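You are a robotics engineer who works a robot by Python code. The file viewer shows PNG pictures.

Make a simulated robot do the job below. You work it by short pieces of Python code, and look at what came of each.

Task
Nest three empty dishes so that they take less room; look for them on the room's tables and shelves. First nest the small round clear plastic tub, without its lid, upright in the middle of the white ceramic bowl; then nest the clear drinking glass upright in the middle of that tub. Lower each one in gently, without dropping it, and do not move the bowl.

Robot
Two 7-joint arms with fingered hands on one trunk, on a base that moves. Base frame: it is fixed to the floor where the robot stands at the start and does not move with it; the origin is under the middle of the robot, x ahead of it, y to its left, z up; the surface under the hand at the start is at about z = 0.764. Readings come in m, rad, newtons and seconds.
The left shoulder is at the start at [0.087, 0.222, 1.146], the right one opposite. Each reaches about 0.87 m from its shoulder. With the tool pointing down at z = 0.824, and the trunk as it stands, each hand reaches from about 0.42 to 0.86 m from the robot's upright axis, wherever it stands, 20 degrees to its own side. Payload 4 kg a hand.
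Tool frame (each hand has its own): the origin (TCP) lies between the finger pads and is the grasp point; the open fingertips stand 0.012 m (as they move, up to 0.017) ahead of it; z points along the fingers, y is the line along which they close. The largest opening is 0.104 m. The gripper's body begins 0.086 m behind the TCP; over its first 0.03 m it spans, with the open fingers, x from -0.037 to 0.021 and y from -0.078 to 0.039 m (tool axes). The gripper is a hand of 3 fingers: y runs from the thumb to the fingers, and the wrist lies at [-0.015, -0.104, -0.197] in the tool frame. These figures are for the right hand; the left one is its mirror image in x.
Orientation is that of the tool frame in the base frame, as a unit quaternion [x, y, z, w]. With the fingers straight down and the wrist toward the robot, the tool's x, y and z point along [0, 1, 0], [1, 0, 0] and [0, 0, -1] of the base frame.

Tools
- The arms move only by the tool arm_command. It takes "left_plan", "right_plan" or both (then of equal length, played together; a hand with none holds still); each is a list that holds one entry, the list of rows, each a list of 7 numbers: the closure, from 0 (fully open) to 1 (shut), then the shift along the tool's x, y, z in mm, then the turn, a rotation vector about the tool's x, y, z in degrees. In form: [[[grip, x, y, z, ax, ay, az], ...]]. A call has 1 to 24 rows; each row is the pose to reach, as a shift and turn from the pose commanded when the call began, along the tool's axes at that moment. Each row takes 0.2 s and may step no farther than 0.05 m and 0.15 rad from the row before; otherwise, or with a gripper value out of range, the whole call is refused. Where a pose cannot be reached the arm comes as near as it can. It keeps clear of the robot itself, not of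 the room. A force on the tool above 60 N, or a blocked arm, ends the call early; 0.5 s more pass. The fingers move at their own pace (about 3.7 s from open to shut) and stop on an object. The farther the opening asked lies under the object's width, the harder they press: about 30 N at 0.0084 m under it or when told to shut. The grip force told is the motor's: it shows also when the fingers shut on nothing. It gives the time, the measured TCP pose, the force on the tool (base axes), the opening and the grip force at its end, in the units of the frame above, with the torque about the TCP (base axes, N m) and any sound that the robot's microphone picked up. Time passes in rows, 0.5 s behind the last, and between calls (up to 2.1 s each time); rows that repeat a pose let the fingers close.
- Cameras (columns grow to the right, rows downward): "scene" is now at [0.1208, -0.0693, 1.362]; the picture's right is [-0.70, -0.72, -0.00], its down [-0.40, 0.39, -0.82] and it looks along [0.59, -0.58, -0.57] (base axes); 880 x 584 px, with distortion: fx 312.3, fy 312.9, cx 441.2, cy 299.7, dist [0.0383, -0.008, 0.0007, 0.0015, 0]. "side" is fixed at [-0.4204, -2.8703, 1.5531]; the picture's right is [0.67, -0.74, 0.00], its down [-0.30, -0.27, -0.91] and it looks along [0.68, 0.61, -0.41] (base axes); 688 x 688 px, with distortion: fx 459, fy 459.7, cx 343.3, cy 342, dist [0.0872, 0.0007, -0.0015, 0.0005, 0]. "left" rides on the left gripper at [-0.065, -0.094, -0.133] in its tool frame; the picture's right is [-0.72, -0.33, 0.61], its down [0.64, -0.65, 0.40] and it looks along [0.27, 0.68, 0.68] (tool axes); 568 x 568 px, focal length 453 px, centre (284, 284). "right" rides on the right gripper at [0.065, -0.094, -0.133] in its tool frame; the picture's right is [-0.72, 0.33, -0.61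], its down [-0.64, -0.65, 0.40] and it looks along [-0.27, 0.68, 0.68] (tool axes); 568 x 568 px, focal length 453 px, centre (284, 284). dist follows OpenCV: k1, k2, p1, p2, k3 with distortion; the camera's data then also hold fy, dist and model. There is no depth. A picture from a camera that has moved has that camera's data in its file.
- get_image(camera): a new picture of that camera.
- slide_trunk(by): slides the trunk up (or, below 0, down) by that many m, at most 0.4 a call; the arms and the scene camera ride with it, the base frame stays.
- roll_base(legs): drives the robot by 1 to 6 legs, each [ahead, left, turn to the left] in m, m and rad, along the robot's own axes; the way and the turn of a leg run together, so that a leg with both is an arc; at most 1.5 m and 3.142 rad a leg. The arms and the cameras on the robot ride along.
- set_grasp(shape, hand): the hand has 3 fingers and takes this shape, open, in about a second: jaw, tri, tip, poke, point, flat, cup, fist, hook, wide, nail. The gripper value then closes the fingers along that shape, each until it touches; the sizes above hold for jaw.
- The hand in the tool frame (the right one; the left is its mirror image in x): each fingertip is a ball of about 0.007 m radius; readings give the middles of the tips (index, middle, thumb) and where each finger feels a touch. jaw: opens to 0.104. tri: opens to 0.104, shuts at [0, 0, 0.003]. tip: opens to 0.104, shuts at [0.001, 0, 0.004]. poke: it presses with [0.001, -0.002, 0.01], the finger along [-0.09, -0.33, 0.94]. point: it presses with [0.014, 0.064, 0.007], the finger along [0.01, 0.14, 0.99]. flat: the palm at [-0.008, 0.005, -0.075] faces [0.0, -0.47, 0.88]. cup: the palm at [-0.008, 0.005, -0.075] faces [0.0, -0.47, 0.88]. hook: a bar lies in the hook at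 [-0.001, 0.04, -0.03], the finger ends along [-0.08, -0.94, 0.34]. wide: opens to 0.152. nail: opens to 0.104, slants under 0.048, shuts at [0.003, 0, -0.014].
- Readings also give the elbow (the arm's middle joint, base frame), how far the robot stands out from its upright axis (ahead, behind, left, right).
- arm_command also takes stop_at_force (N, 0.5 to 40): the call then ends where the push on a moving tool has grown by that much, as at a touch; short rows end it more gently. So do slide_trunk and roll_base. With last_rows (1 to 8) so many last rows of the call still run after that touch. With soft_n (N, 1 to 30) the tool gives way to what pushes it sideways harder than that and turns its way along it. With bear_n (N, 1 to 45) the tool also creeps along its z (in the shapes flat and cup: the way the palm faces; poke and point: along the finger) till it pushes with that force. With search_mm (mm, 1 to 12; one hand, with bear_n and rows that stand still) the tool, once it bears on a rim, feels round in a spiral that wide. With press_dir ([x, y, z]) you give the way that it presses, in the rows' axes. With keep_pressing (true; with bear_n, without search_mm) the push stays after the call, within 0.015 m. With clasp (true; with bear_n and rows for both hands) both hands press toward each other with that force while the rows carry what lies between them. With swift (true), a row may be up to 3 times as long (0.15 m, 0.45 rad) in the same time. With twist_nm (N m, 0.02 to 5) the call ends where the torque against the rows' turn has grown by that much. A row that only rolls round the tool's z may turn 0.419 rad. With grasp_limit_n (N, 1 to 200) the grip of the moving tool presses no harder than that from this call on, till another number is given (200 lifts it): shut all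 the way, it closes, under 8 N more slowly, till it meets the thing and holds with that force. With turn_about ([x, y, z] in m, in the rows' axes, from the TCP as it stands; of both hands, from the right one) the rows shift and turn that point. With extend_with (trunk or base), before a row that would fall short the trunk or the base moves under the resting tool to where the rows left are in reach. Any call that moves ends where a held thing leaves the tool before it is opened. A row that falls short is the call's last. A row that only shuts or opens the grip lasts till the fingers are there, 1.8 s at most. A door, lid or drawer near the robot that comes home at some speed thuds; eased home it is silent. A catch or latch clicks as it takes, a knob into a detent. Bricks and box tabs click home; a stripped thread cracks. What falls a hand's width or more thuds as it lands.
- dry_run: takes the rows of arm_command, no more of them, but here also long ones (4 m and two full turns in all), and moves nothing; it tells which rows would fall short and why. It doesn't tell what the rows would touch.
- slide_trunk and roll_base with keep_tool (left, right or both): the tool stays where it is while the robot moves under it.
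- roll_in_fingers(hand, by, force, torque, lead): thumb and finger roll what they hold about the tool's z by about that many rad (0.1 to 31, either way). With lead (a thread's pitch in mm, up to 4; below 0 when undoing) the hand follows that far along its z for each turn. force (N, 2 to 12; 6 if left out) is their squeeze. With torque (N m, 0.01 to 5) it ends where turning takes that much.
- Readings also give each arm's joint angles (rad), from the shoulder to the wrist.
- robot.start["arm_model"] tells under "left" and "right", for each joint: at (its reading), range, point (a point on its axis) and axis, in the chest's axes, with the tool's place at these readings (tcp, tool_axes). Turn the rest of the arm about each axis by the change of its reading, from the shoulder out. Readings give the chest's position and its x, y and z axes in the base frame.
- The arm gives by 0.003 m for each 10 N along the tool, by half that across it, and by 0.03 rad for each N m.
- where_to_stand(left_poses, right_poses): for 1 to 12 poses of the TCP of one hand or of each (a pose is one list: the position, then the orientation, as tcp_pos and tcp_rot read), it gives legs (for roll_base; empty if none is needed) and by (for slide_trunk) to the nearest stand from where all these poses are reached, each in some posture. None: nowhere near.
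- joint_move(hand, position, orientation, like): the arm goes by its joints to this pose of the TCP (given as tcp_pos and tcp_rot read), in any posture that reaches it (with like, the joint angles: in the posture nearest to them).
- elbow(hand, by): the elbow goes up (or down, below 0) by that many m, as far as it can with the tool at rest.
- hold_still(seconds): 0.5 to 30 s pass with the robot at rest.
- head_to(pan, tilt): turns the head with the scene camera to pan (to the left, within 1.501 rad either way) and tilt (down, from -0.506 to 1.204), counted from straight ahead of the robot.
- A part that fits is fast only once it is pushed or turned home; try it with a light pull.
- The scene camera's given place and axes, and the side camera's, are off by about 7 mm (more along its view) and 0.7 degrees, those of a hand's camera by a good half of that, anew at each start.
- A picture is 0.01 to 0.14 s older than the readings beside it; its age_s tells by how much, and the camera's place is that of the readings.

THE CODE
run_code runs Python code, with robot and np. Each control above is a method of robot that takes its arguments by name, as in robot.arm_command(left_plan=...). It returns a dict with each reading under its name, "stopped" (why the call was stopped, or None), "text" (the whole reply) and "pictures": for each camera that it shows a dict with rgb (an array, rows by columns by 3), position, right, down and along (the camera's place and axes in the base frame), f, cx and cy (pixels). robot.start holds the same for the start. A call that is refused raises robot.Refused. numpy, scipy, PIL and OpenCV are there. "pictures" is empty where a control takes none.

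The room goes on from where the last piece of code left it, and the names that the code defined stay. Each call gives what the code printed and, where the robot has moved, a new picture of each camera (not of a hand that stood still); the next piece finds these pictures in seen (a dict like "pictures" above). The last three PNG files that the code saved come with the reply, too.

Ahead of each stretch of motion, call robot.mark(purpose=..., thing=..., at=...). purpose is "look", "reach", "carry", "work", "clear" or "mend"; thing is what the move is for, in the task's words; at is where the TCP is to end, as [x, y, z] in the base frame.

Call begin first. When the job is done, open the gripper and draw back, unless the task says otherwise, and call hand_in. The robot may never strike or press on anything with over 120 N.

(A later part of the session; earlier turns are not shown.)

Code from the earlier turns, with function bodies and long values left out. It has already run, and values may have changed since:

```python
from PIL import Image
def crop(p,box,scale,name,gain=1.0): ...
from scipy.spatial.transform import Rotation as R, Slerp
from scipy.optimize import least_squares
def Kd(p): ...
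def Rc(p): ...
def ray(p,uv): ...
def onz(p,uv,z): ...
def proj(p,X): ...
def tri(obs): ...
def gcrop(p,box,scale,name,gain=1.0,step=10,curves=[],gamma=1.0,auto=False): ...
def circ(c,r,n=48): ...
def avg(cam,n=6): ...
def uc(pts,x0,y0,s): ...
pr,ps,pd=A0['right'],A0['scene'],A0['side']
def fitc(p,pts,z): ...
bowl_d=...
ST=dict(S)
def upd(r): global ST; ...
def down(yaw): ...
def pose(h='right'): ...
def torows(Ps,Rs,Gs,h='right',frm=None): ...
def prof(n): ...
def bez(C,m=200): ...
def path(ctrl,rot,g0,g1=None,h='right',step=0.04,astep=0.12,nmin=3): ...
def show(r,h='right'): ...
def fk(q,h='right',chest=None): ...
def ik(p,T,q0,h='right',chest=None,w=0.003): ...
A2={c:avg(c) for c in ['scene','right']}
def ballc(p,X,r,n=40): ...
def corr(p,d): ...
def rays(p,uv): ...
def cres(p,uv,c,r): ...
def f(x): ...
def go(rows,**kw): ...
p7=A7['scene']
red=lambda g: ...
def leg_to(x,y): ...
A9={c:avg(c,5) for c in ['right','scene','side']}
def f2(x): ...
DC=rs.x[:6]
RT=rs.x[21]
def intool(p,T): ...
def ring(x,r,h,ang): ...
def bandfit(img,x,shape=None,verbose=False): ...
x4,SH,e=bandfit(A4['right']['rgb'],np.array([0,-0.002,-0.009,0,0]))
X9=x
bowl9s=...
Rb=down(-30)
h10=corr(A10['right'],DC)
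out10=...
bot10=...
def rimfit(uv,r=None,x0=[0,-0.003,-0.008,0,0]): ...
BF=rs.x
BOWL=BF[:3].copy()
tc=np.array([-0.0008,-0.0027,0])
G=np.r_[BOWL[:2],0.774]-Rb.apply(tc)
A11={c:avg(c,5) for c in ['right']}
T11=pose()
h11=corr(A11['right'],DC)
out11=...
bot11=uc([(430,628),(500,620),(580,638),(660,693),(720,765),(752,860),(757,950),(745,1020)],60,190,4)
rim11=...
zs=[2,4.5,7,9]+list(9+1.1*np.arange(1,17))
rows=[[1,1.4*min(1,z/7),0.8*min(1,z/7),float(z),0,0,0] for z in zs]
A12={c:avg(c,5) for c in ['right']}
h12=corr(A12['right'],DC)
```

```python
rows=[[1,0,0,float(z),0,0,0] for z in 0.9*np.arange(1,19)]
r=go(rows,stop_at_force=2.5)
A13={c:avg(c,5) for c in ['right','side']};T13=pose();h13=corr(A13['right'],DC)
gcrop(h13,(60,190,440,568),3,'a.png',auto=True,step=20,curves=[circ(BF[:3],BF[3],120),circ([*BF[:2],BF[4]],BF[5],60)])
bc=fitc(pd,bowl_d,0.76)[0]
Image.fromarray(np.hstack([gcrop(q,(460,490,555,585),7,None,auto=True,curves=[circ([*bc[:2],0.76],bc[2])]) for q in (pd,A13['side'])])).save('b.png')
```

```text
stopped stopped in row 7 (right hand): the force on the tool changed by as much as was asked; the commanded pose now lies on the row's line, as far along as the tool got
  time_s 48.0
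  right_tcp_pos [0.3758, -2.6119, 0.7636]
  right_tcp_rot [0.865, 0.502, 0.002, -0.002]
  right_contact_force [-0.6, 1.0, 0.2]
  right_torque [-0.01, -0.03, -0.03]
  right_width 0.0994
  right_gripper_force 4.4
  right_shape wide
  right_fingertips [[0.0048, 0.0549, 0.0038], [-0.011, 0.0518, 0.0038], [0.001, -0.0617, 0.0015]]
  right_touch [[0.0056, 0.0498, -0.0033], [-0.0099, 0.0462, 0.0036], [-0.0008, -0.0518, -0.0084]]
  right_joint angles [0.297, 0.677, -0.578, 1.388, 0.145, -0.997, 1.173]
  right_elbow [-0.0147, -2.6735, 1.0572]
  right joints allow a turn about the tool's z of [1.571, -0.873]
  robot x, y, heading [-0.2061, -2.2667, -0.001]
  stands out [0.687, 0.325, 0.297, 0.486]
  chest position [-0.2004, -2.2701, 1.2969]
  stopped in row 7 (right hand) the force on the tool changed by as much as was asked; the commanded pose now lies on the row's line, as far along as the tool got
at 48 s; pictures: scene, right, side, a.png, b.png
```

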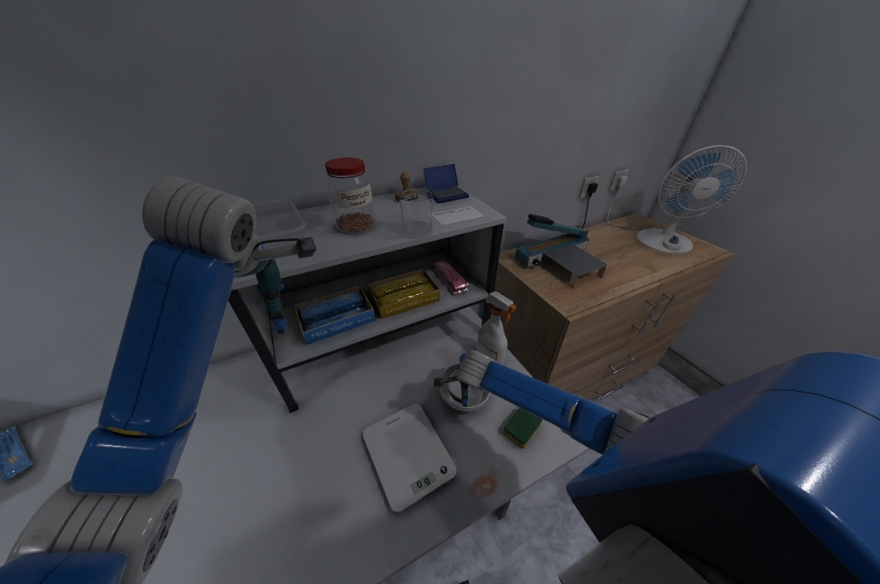

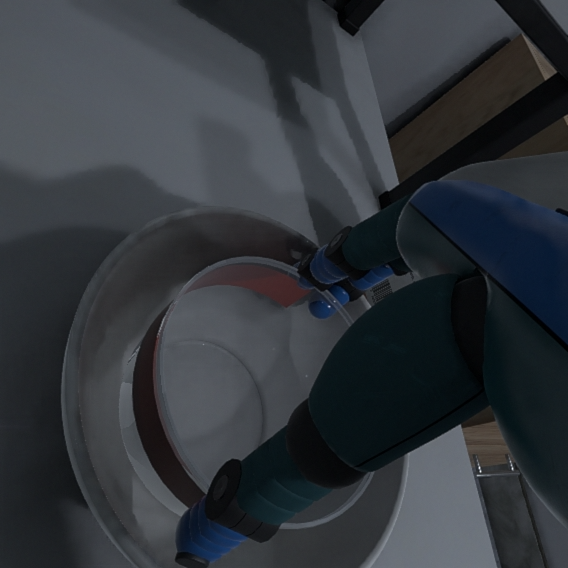

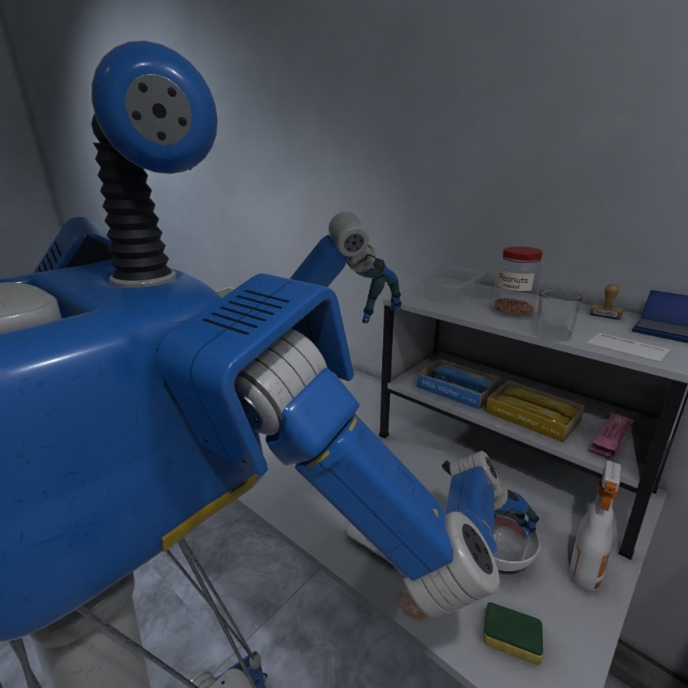

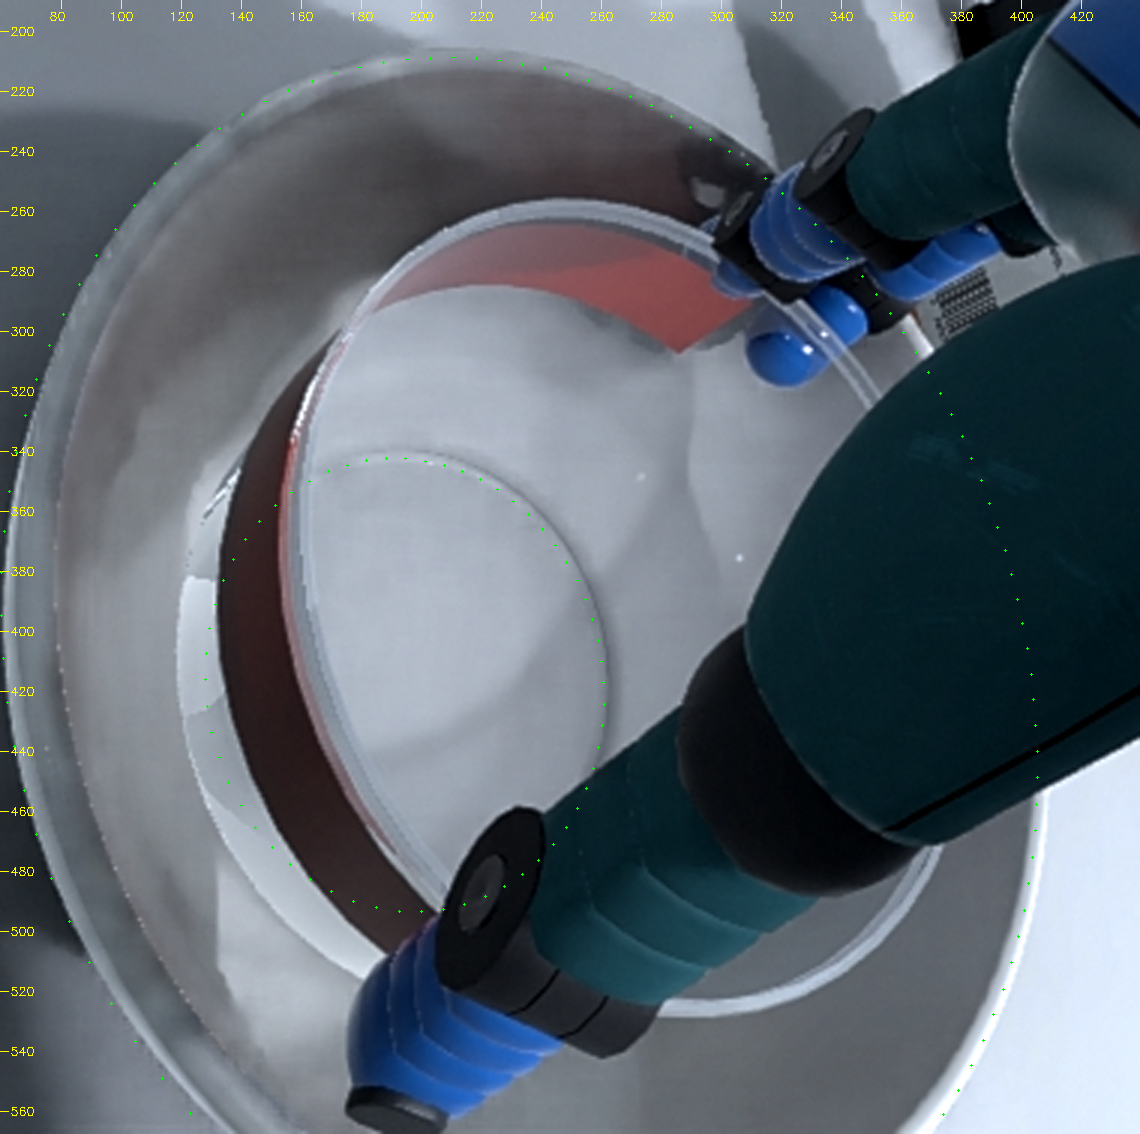

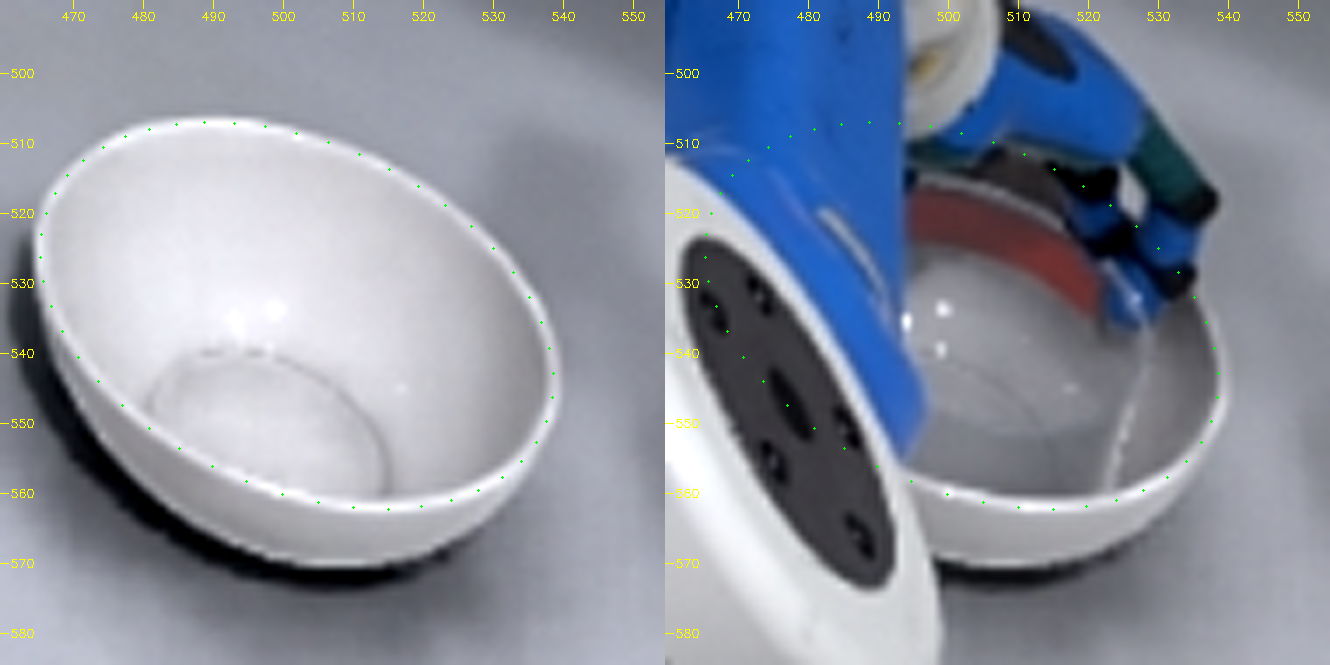

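```python
# silhouettes as lines in (radius, depth below rim)
def prof_curves(p,pts,c):
    out=[]
    for u in pts:
        out.append([np.linalg.norm(onz(p,u,c[2]-d)[:2]-c[:2]) for d in DD])
    return np.min(out,0)
DD=np.arange(0,0.066,0.005)
sil=uc([(165,470),(195,545),(240,620),(300,690),(370,750),(450,790),(530,808),(600,811),(680,802),(760,770),(820,715)],450,490,10)
print(DD*1000);print(np.round(prof_curves(pd,sil,np.r_[bc[:2],0.76])*1000*0.0752/bc[2],1))
Image.fromarray(np.vstack([gcrop(p7,(400,64,438,92),22,None,auto=True),gcrop(A2['scene'],(688,194,726,222),22,None,auto=True)])).save('a.png')
Image.fromarray(np.hstack([gcrop(q['right'],(270,215,410,345),5,None,gain=2.2) for q in (A11,A13)])).save('b.png')
Image.fromarray(np.hstack([gcrop(q['right'],(90,330,260,568),4,None,gain=2.2) for q in (A11,A13)])).save('c.png')
```

```text
[ 0.  5. 10. 15. 20. 25. 30. 35. 40. 45. 50. 55. 60. 65.]
[80.1 77.8 75.7 73.6 71.8 69.8 67.3 64.2 60.6 56.5 52.3 47.8 43.3 38.9]
at 48 s; pictures: a.png, b.png, c.png
```

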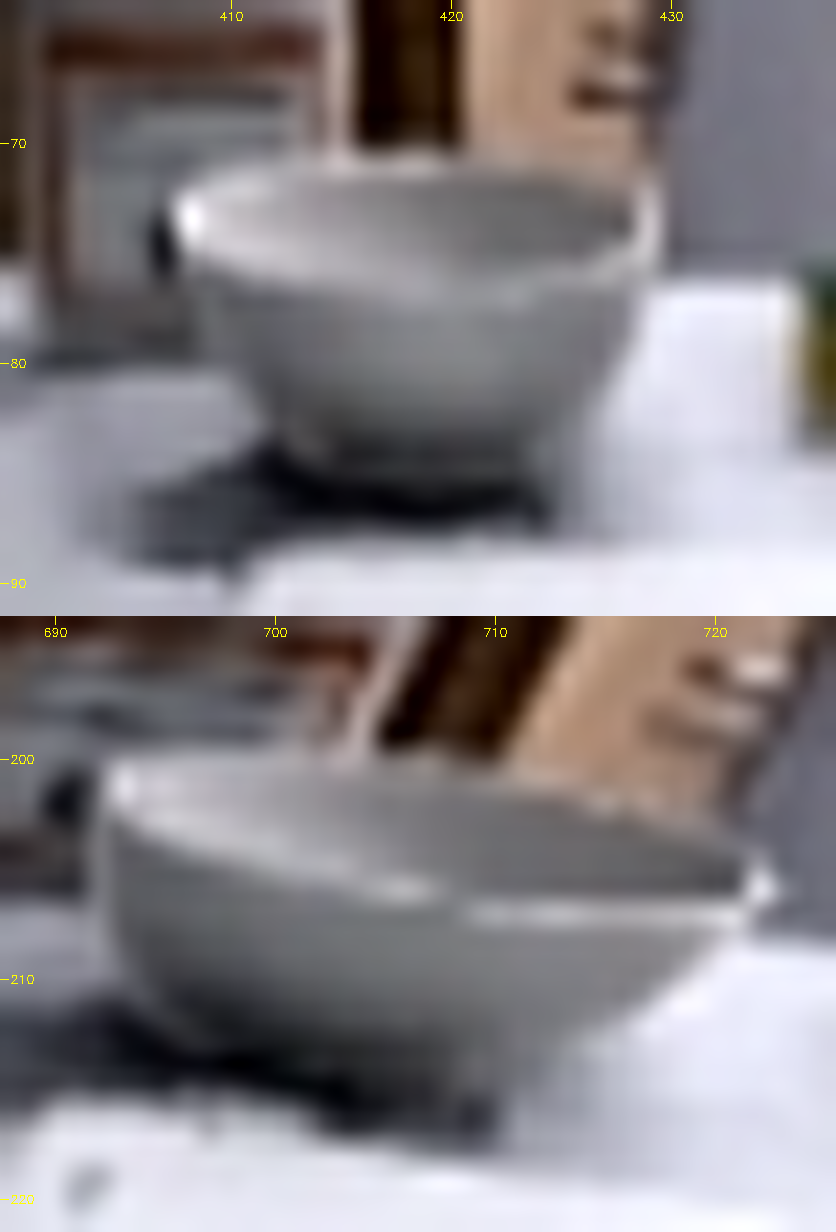

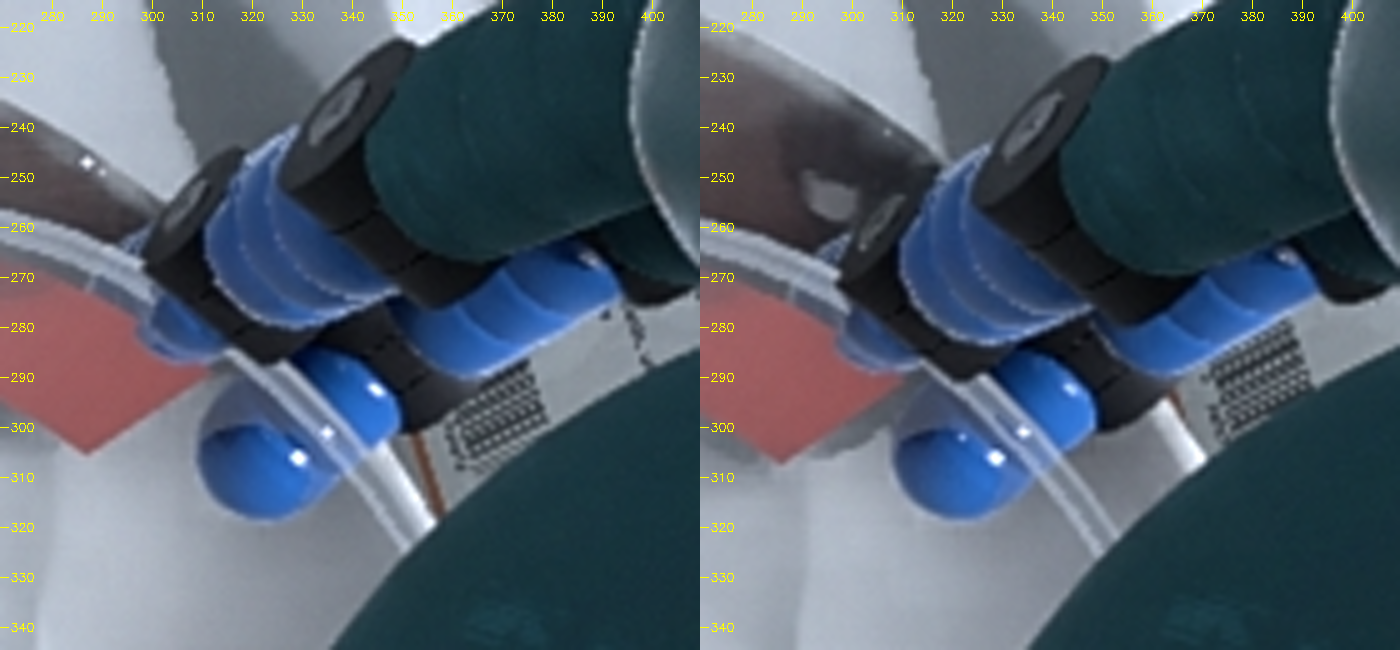

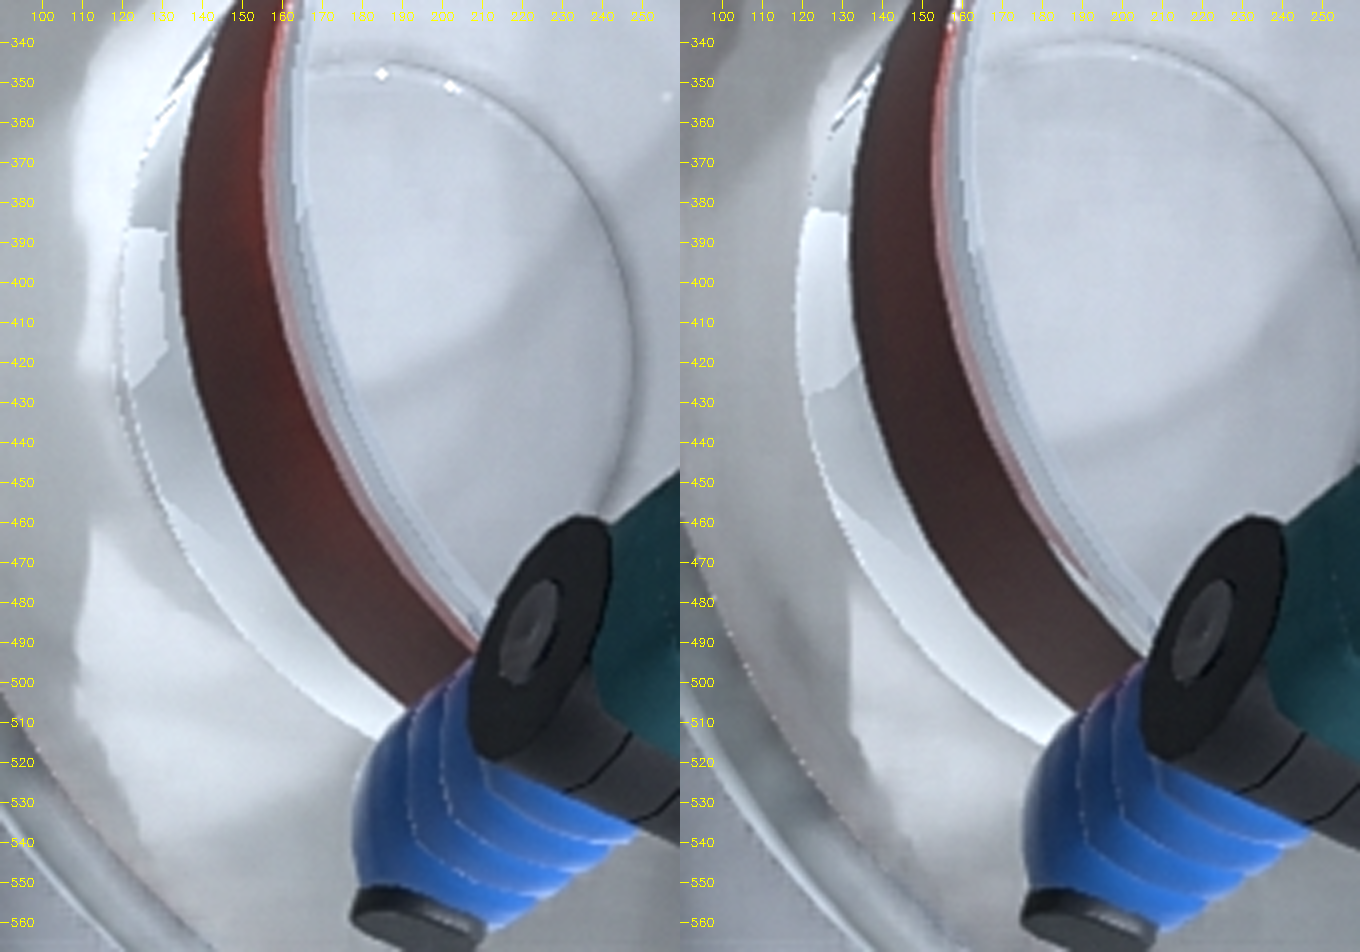

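```python
A13['scene']=avg('scene',8);A13['side']=avg('side',8)
tw=T13[0]+T13[1].apply(ST['right_fingertips']);tr=T13[0]+T13[1].apply([-0.0005,-0.0035,-0.0075])
gcrop(A13['side'],(480,495,550,580),13,'a.png',auto=True)
gcrop(A13['scene'],(430,352,502,420),14,'b.png',auto=True)
out13=uc([(450,48),(340,66),(240,112),(150,185),(75,295),(25,420),(3,600),(20,780),(70,920),(130,1030),(215,1130),(560,57),(660,97),(740,148),(775,178),(930,345),(1047,800),(1030,910),(1000,1020),(950,1125)],60,190,3)
rim13=uc([(570,202),(500,212),(440,240),(385,288),(342,345),(315,430),(304,520),(311,610),(335,710),(375,805),(425,885),(630,208),(690,230),(790,302),(835,346),(872,398),(700,1010),(765,1003),(825,972),(885,920),(930,856)],60,190,3)
print('bowl in tool',rimfit(out13,0.0772,[0,0,0.002,0,0]));print('tub in tool',rimfit(rim13))
for z in (0.76,0.762,0.764,0.766): print(z,fitc(h13,out13,z))
print(tr,tw)
```

```text
bowl in tool (array([-0.0005, -0.0022,  0.0005, -0.0072, -0.0078]), array([-0.41  , -0.4485]), np.float64(0.9051614423431017))
tub in tool (array([-0.0006, -0.0031, -0.0065, -0.0002, -0.0098]), array([-0.0102, -0.5634]), np.float64(0.970593902620951))
0.76 (array([ 0.3748, -2.6151,  0.0795]), np.float64(0.0006))
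0.762 (array([ 0.3741, -2.6135,  0.0784]), np.float64(0.0005))
0.764 (array([ 0.3734, -2.612 ,  0.0772]), np.float64(0.0005))
0.766 (array([ 0.3727, -2.6104,  0.0761]), np.float64(0.0005))
[ 0.3725 -2.6106  0.7711] [[ 0.4259 -2.6349  0.7597]
 [ 0.4153 -2.6471  0.7597]
 [ 0.3227 -2.5804  0.7622]]
at 48 s; pictures: a.png, b.png
```

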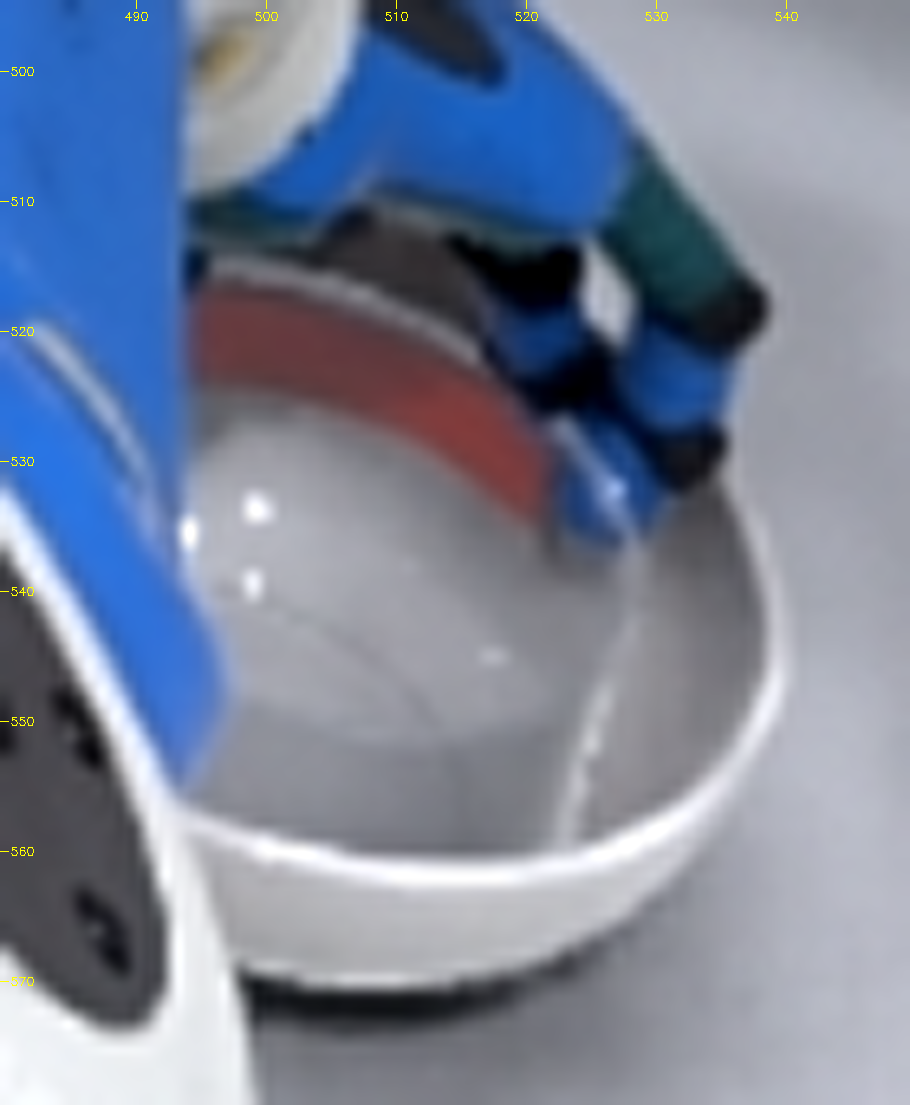

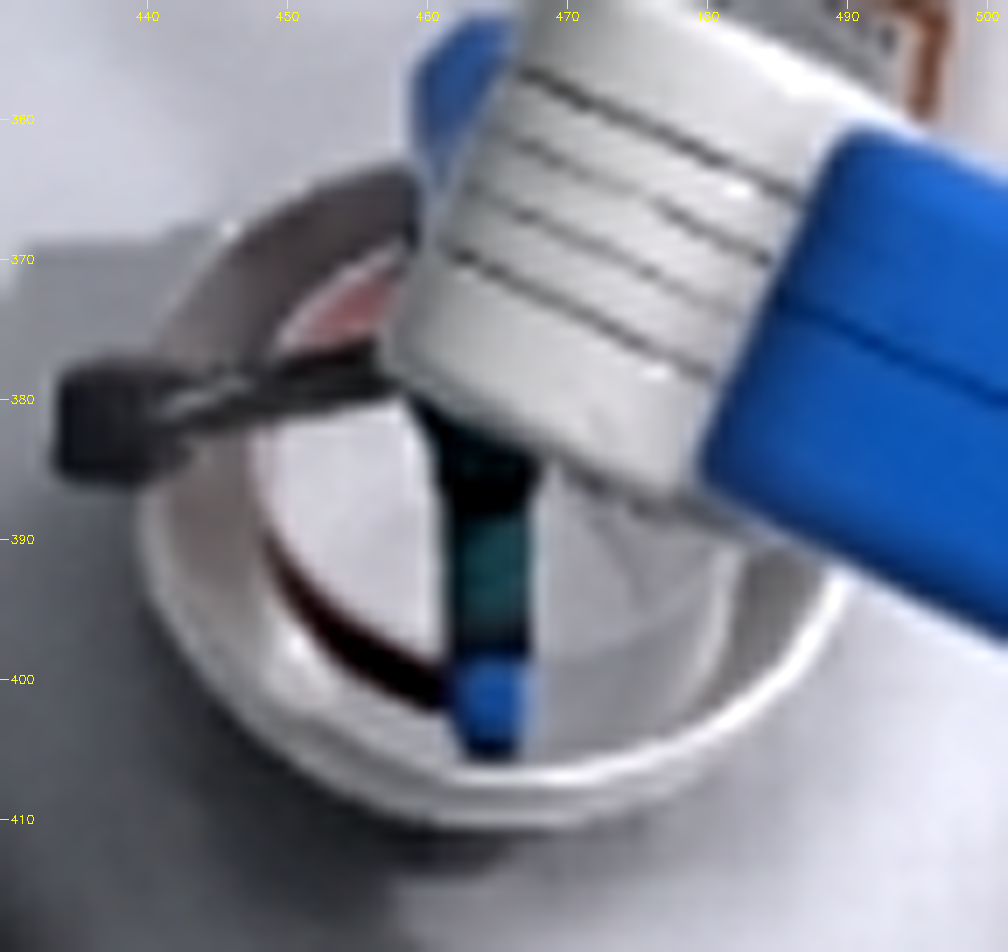

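```python
def shifted(p,pts,c,r=0.0752):
    def mk(d):
        q=dict(p);M=Rc(p)@R.from_rotvec([d[0],d[1],0]).as_matrix();q['right'],q['down'],q['along']=M.T;return q
    s=least_squares(lambda d:cres(mk(d),pts,c,d[2]),[0,0,r],x_scale=0.001);print('adj',s.x,np.std(s.fun));return mk(s.x)
sd=shifted(pd,bowl_d,BOWL);sc=shifted(A9['scene'],bowl9s,BOWL)
def withimg(cam,p): q=dict(cam);q['rgb']=p['rgb'];return q
q=withimg(sd,A13['side']);tb=tr-[0,0,0.0495]
gcrop(q,(480,495,550,580),13,'a.png',auto=True,curves=[circ(tr,RT,90),circ(tb,0.048,60),circ(BOWL,0.0752,90)]+[ballc(q,x,0.007,24) for x in tw])
q=withimg(sc,A13['scene'])
gcrop(q,(430,352,502,420),14,'b.png',auto=True,curves=[circ(tr,RT,90),circ(BOWL,0.0752,90)]+[ballc(q,x,0.007,24) for x in tw])
gcrop(h13,(60,190,440,568),3,'c.png',auto=True,step=20,curves=[circ(tr,RT,90),circ(tb,0.048,90),circ(BOWL+[0,0,0.002],0.073,120)]+[ballc(h13,x,0.007,24) for x in tw])
```

```text
adj [ 0.0006 -0.0016  0.0739] 0.303809012721601
adj [0.0094 0.0144 0.0741] 0.40345332456593086
at 48 s; pictures: a.png, b.png, c.png
```

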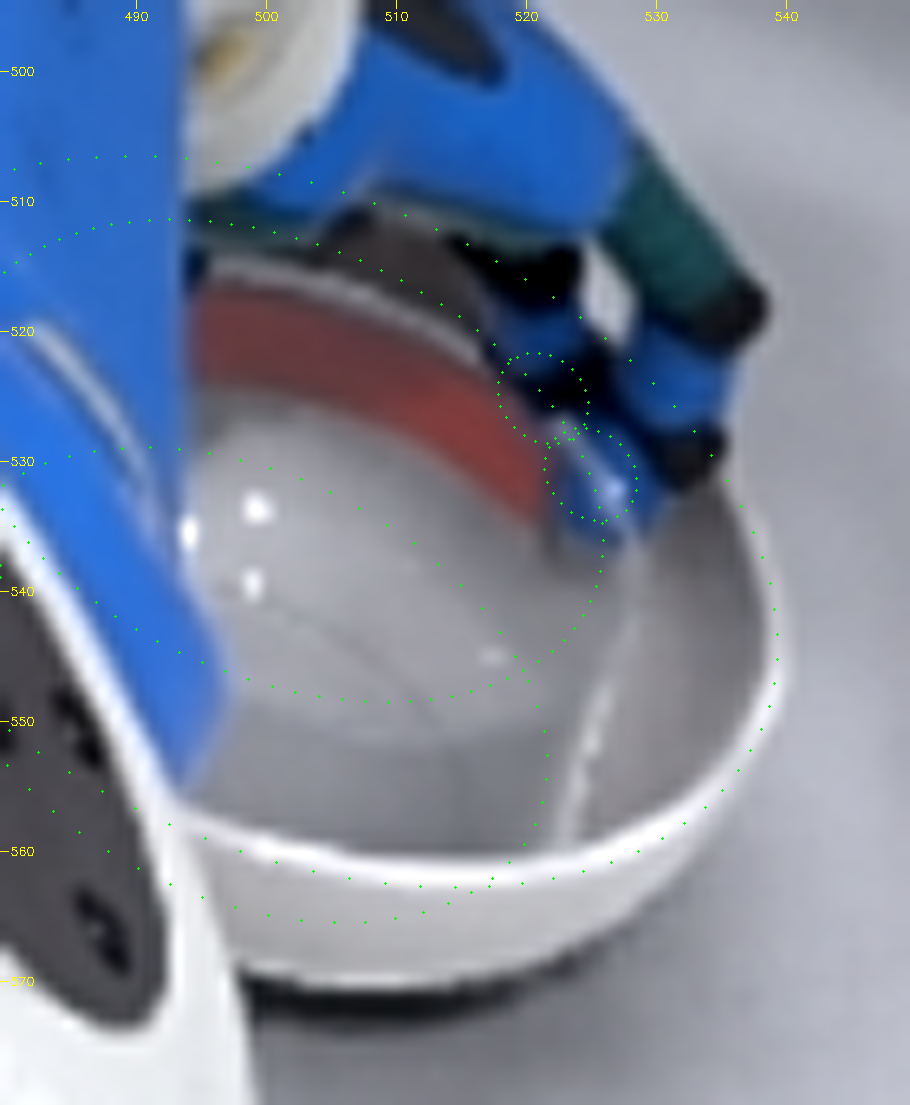

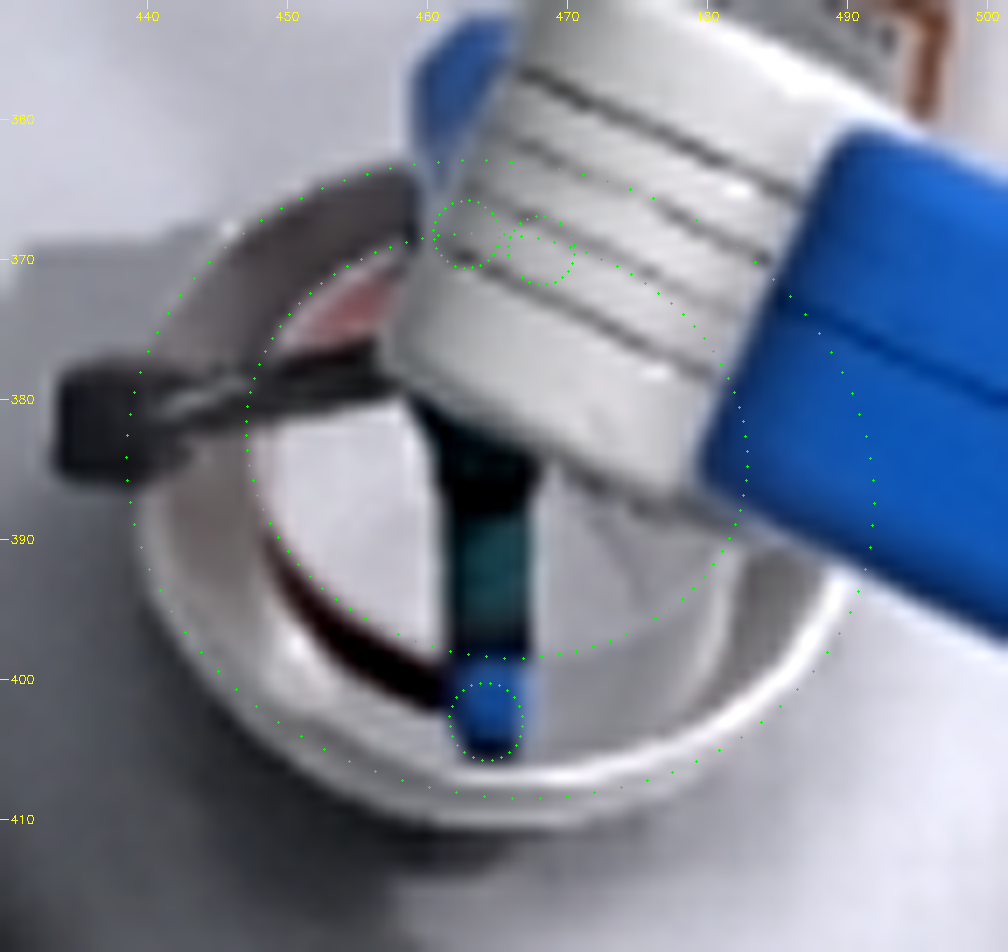

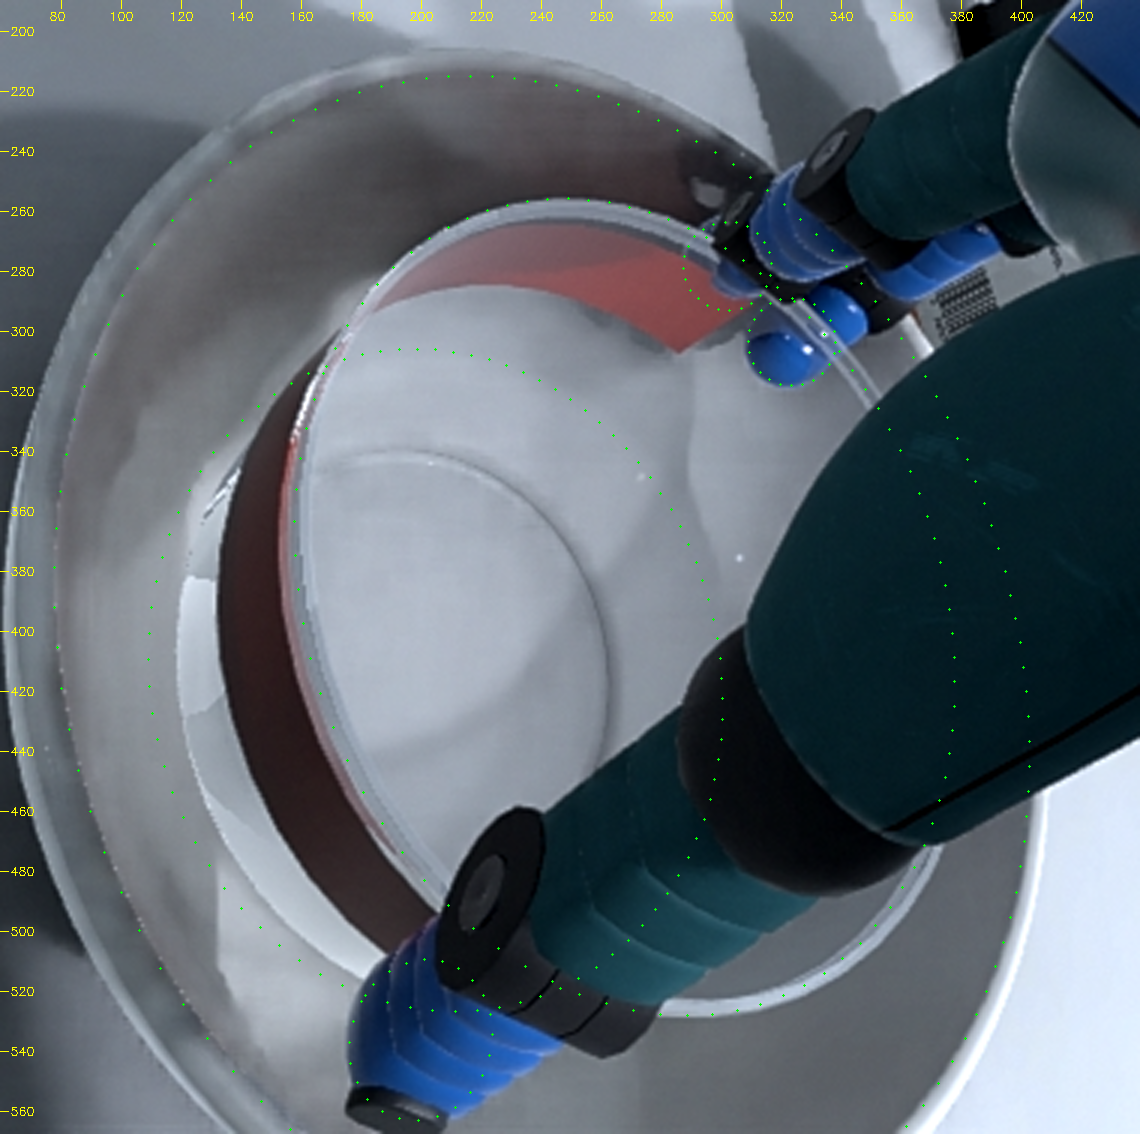

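```python
tub_d=uc([(230,265),(300,277),(380,302),(450,340),(565,428),(612,487),(637,560),(622,640),(560,700),(480,728),(390,738),(310,728)],480,495,13)
bowl_d13=uc([(200,825),(280,850),(380,870),(480,876),(580,861),(670,820),(740,755),(778,670),(770,580),(738,505),(400,213)],480,495,13)
tub_s=uc([(390,255),(330,290),(285,335),(258,430),(265,510),(560,661),(630,640),(690,595)],430,352,14)
bowl_s13=uc([(400,160),(310,182),(230,232),(165,315),(140,520),(180,625),(260,712),(370,765),(480,778),(580,772),(680,742),(770,680),(835,595)],430,352,14)
mid13=uc([(450,57),(340,79),(245,128),(160,203),(92,303),(48,425),(30,600),(46,780),(95,915),(150,1015),(235,1120),(560,66),(660,105),(740,155),(922,345),(1040,800),(1023,910),(993,1020),(942,1122)],60,190,3)
def rot2(p,d):
    q=dict(p);M=Rc(p)@R.from_rotvec([d[0],d[1],0]).as_matrix();q['right'],q['down'],q['along']=M.T;return q
def fj(x):
    cb,rb,ct,rt=x[:3],x[3],x[4:7],x[7];qd=rot2(pd,x[8:10]);qs=rot2(A13['scene'],x[10:12])
    return np.r_[cres(h13,mid13,cb,rb)/1.5,cres(h13,rim13,ct,rt)/1.0,cres(qd,bowl_d13,cb,rb)/.4,cres(qd,tub_d,ct,rt)/.4,cres(qs,bowl_s13,cb,rb)/.4,cres(qs,tub_s,ct,rt)/.4,(rt-0.0497)/0.0003,(proj(qd,tw[1])[0]-uc([(603,503)],480,495,13)[0])/0.5]
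s=least_squares(fj,np.r_[BOWL,0.074,tr,RT,0,0,0.01,0.014],x_scale=0.001);print(s.x,np.std(s.fun),np.sqrt(np.diag(np.linalg.inv(s.jac.T@s.jac))))
print('bowl in tool',T13[1].inv().apply(s.x[:3]-T13[0]),'tub in tool',T13[1].inv().apply(s.x[4:7]-T13[0]));XJ=s.x
```

```text
[ 0.3719 -2.6091  0.7683  0.0734  0.3723 -2.6114  0.7709  0.0499  0.0049
 -0.0044  0.0095  0.0142] 0.9086259215595219 [0.0002 0.0003 0.0004 0.0002 0.0002 0.0004 0.0005 0.0002 0.0004 0.0004
 0.0004 0.0005]
bowl in tool [ 0.0005 -0.0048 -0.0047] tub in tool [-0.0012 -0.0033 -0.0073]
at 48 s; pictures: none, as the robot has not moved
```

```python
rows=[[1,0.9,-0.7,0,0,0.5,0],[1,1.7,-1.3,0.3,0,1.0,0]]+[[1,1.7,-1.3,float(z),0,1.0,0] for z in 0.3+0.55*np.arange(1,9)]
r=go(rows,stop_at_force=2.5)
A14={c:avg(c,6) for c in ['right','side']};T14=pose();h14=corr(A14['right'],DC)
gcrop(h14,(60,190,440,568),3,'a.png',auto=True,step=20)
gcrop(A14['side'],(480,495,550,580),13,'b.png',auto=True,curves=[circ([*bc[:2],0.76],bc[2])])
```

```text
stopped stopped in row 9 (right hand): the force on the tool changed by as much as was asked; the commanded pose now lies on the row's line, as far along as the tool got
  time_s 50.4
  right_tcp_pos [0.3758, -2.6101, 0.7603]
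  right_tcp_rot [0.865, 0.502, 0.009, -0.003]
  right_contact_force [0.1, 0.9, 0.0]
  right_torque [0.04, 0.01, 0.01]
  right_width 0.1
  right_gripper_force 5.6
  right_shape wide
  right_fingertips [[0.0055, 0.0545, 0.0035], [-0.0114, 0.0504, 0.0044], [-0.0002, -0.0607, 0.0007]]
  right_touch [[0.0051, 0.0446, -0.0062], [-0.0099, 0.0437, 0.0036], [-0.0004, -0.0535, -0.009]]
  right_joint angles [0.29, 0.672, -0.574, 1.386, 0.138, -0.979, 1.182]
  right_elbow [-0.0147, -2.6736, 1.0551]
  right joints allow a turn about the tool's z of [1.571, -0.698]
  robot x, y, heading [-0.2061, -2.2667, -0.001]
  stands out [0.687, 0.325, 0.297, 0.485]
  chest position [-0.2003, -2.2699, 1.2969]
  stopped in row 9 (right hand) the force on the tool changed by as much as was asked; the commanded pose now lies on the row's line, as far along as the tool got
at 50 s; pictures: scene, side, a.png, b.png
```

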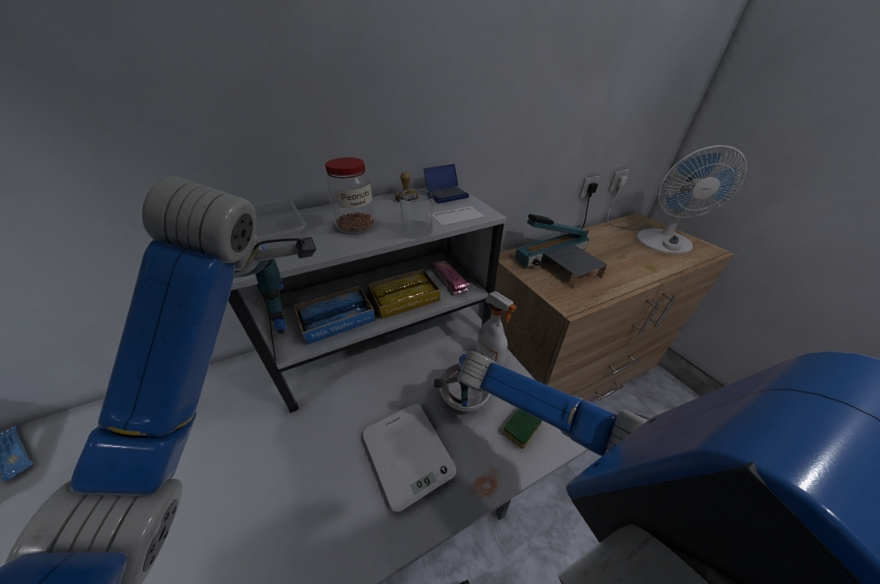

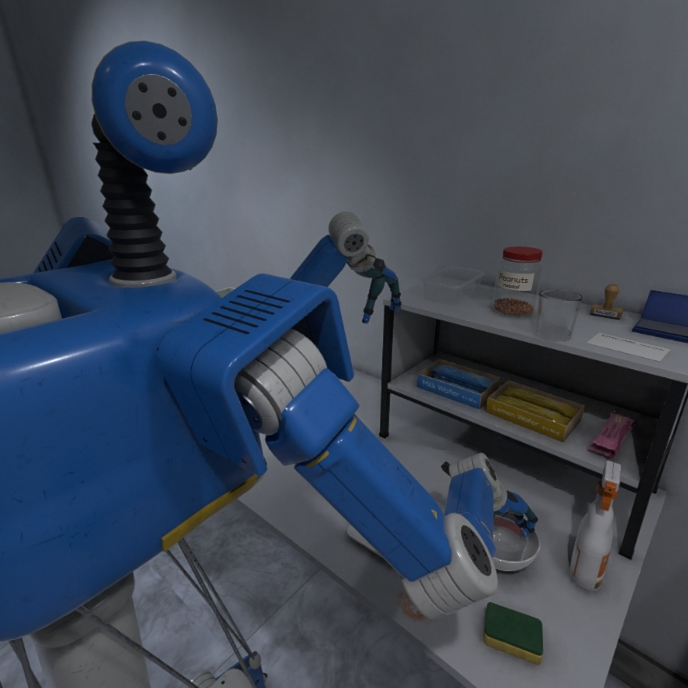

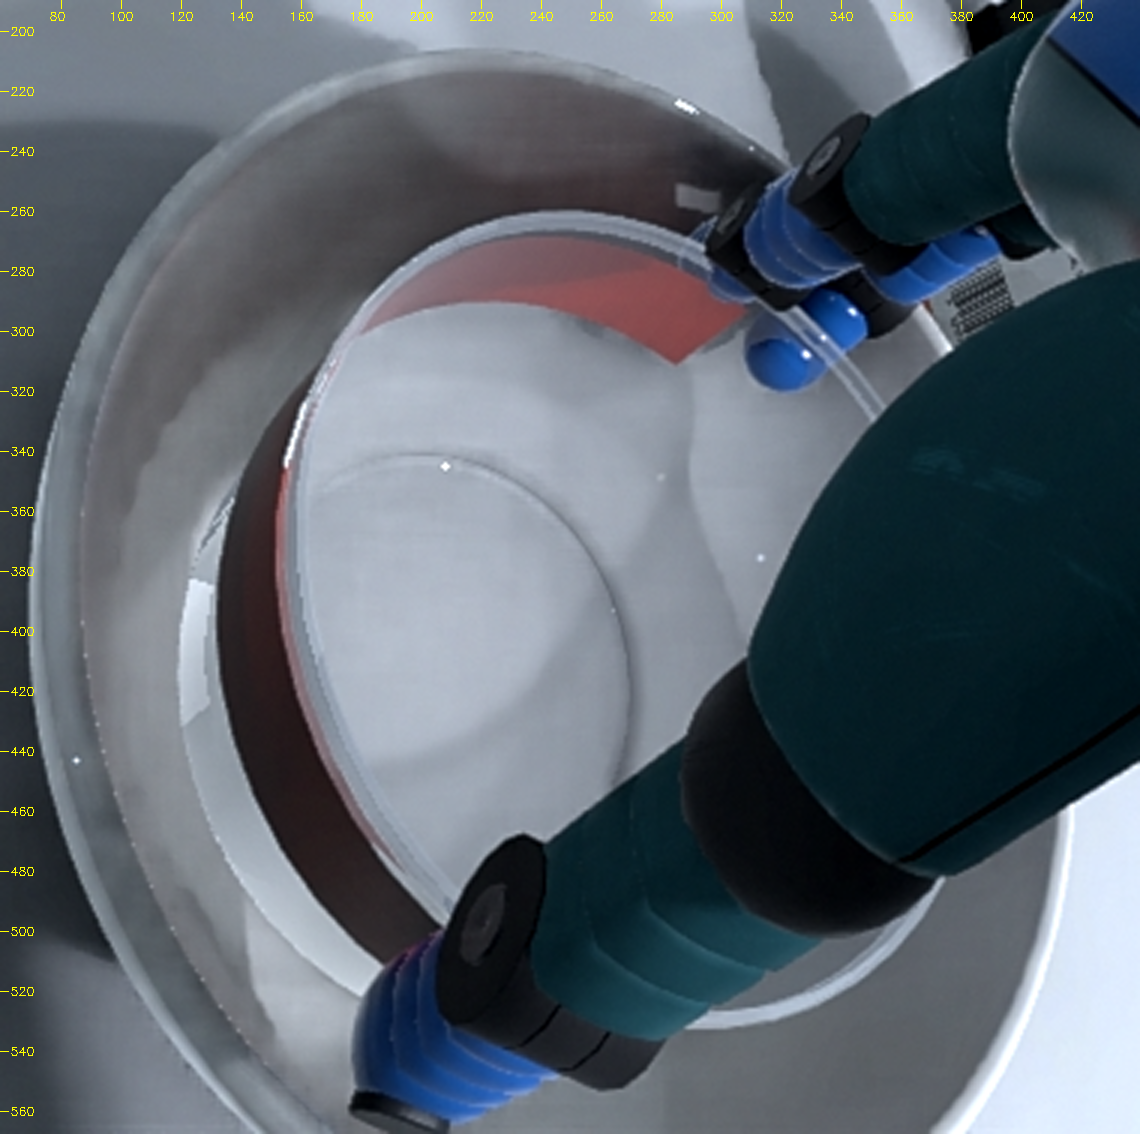

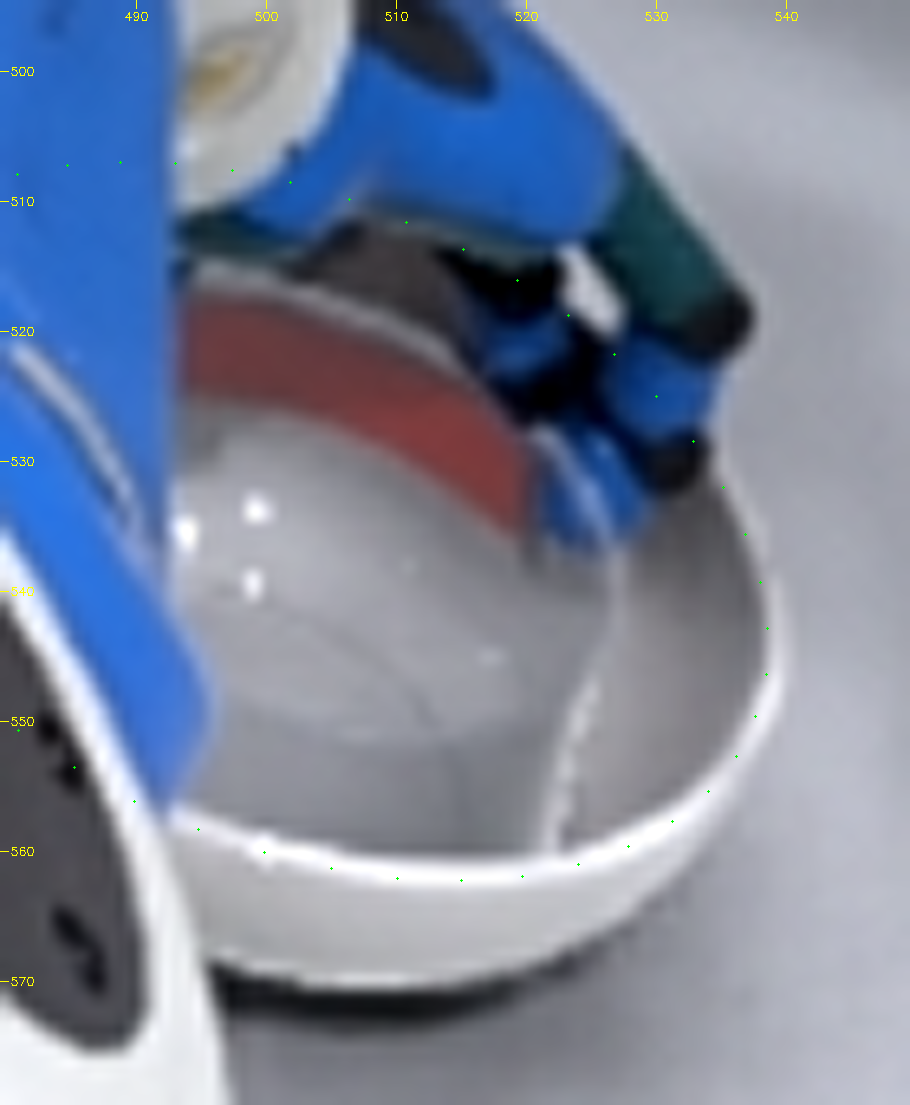

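```python
p0,r0=pose()
robot.mark(purpose='clear',thing='small round clear plastic tub',at=list(map(float,p0+[0,0,0.055])))
seq=[(.33,-2.8,0),(.305,-3.6,1.2),(.305,-3.9,3.5),(.305,-4,7),(.305,-4,12),(.305,-4,19),(.28,-4,30),(.26,-4,44),(.24,-4,55)]
rows=torows([p0+Rb.apply([0,y/1000,0])+[0,0,z/1000] for g,y,z in seq],[r0]*len(seq),[g for g,y,z in seq])
r=go(rows)
A15={c:avg(c,6) for c in ['right','side','scene']};T15=pose();h15=corr(A15['right'],DC)
gcrop(h15,(0,220,380,568),3,'a.png',auto=True,step=20)
gcrop(A15['side'],(480,495,550,580),13,'b.png',auto=True,curves=[circ([*bc[:2],0.76],bc[2])])
gcrop(A15['scene'],(430,352,502,420),14,'c.png',auto=True)
```

```text
stopped None
  time_s 52.7
  right_tcp_pos [0.3722, -2.6077, 0.8148]
  right_tcp_rot [0.865, 0.502, 0.009, -0.003]
  right_contact_force [-0.1, -0.1, -0.1]
  right_torque [0.02, 0.01, -0.01]
  right_width 0.1118
  right_gripper_force 0.0
  right_shape wide
  right_fingertips [[0.0058, 0.0602, 0.0022], [-0.0113, 0.0652, 0.0009], [0.0002, -0.0666, -0.0008]]
  right_joint angles [0.271, 0.742, -0.522, 1.578, 0.197, -1.126, 1.154]
  right_elbow [-0.0241, -2.691, 1.0698]
  right joints allow a turn about the tool's z of [2.094, -0.873]
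  robot x, y, heading [-0.2061, -2.2667, -0.001]
  stands out [0.687, 0.325, 0.297, 0.506]
  chest position [-0.2002, -2.2703, 1.2969]
at 53 s; pictures: scene, right, side, a.png, b.png, c.png
```

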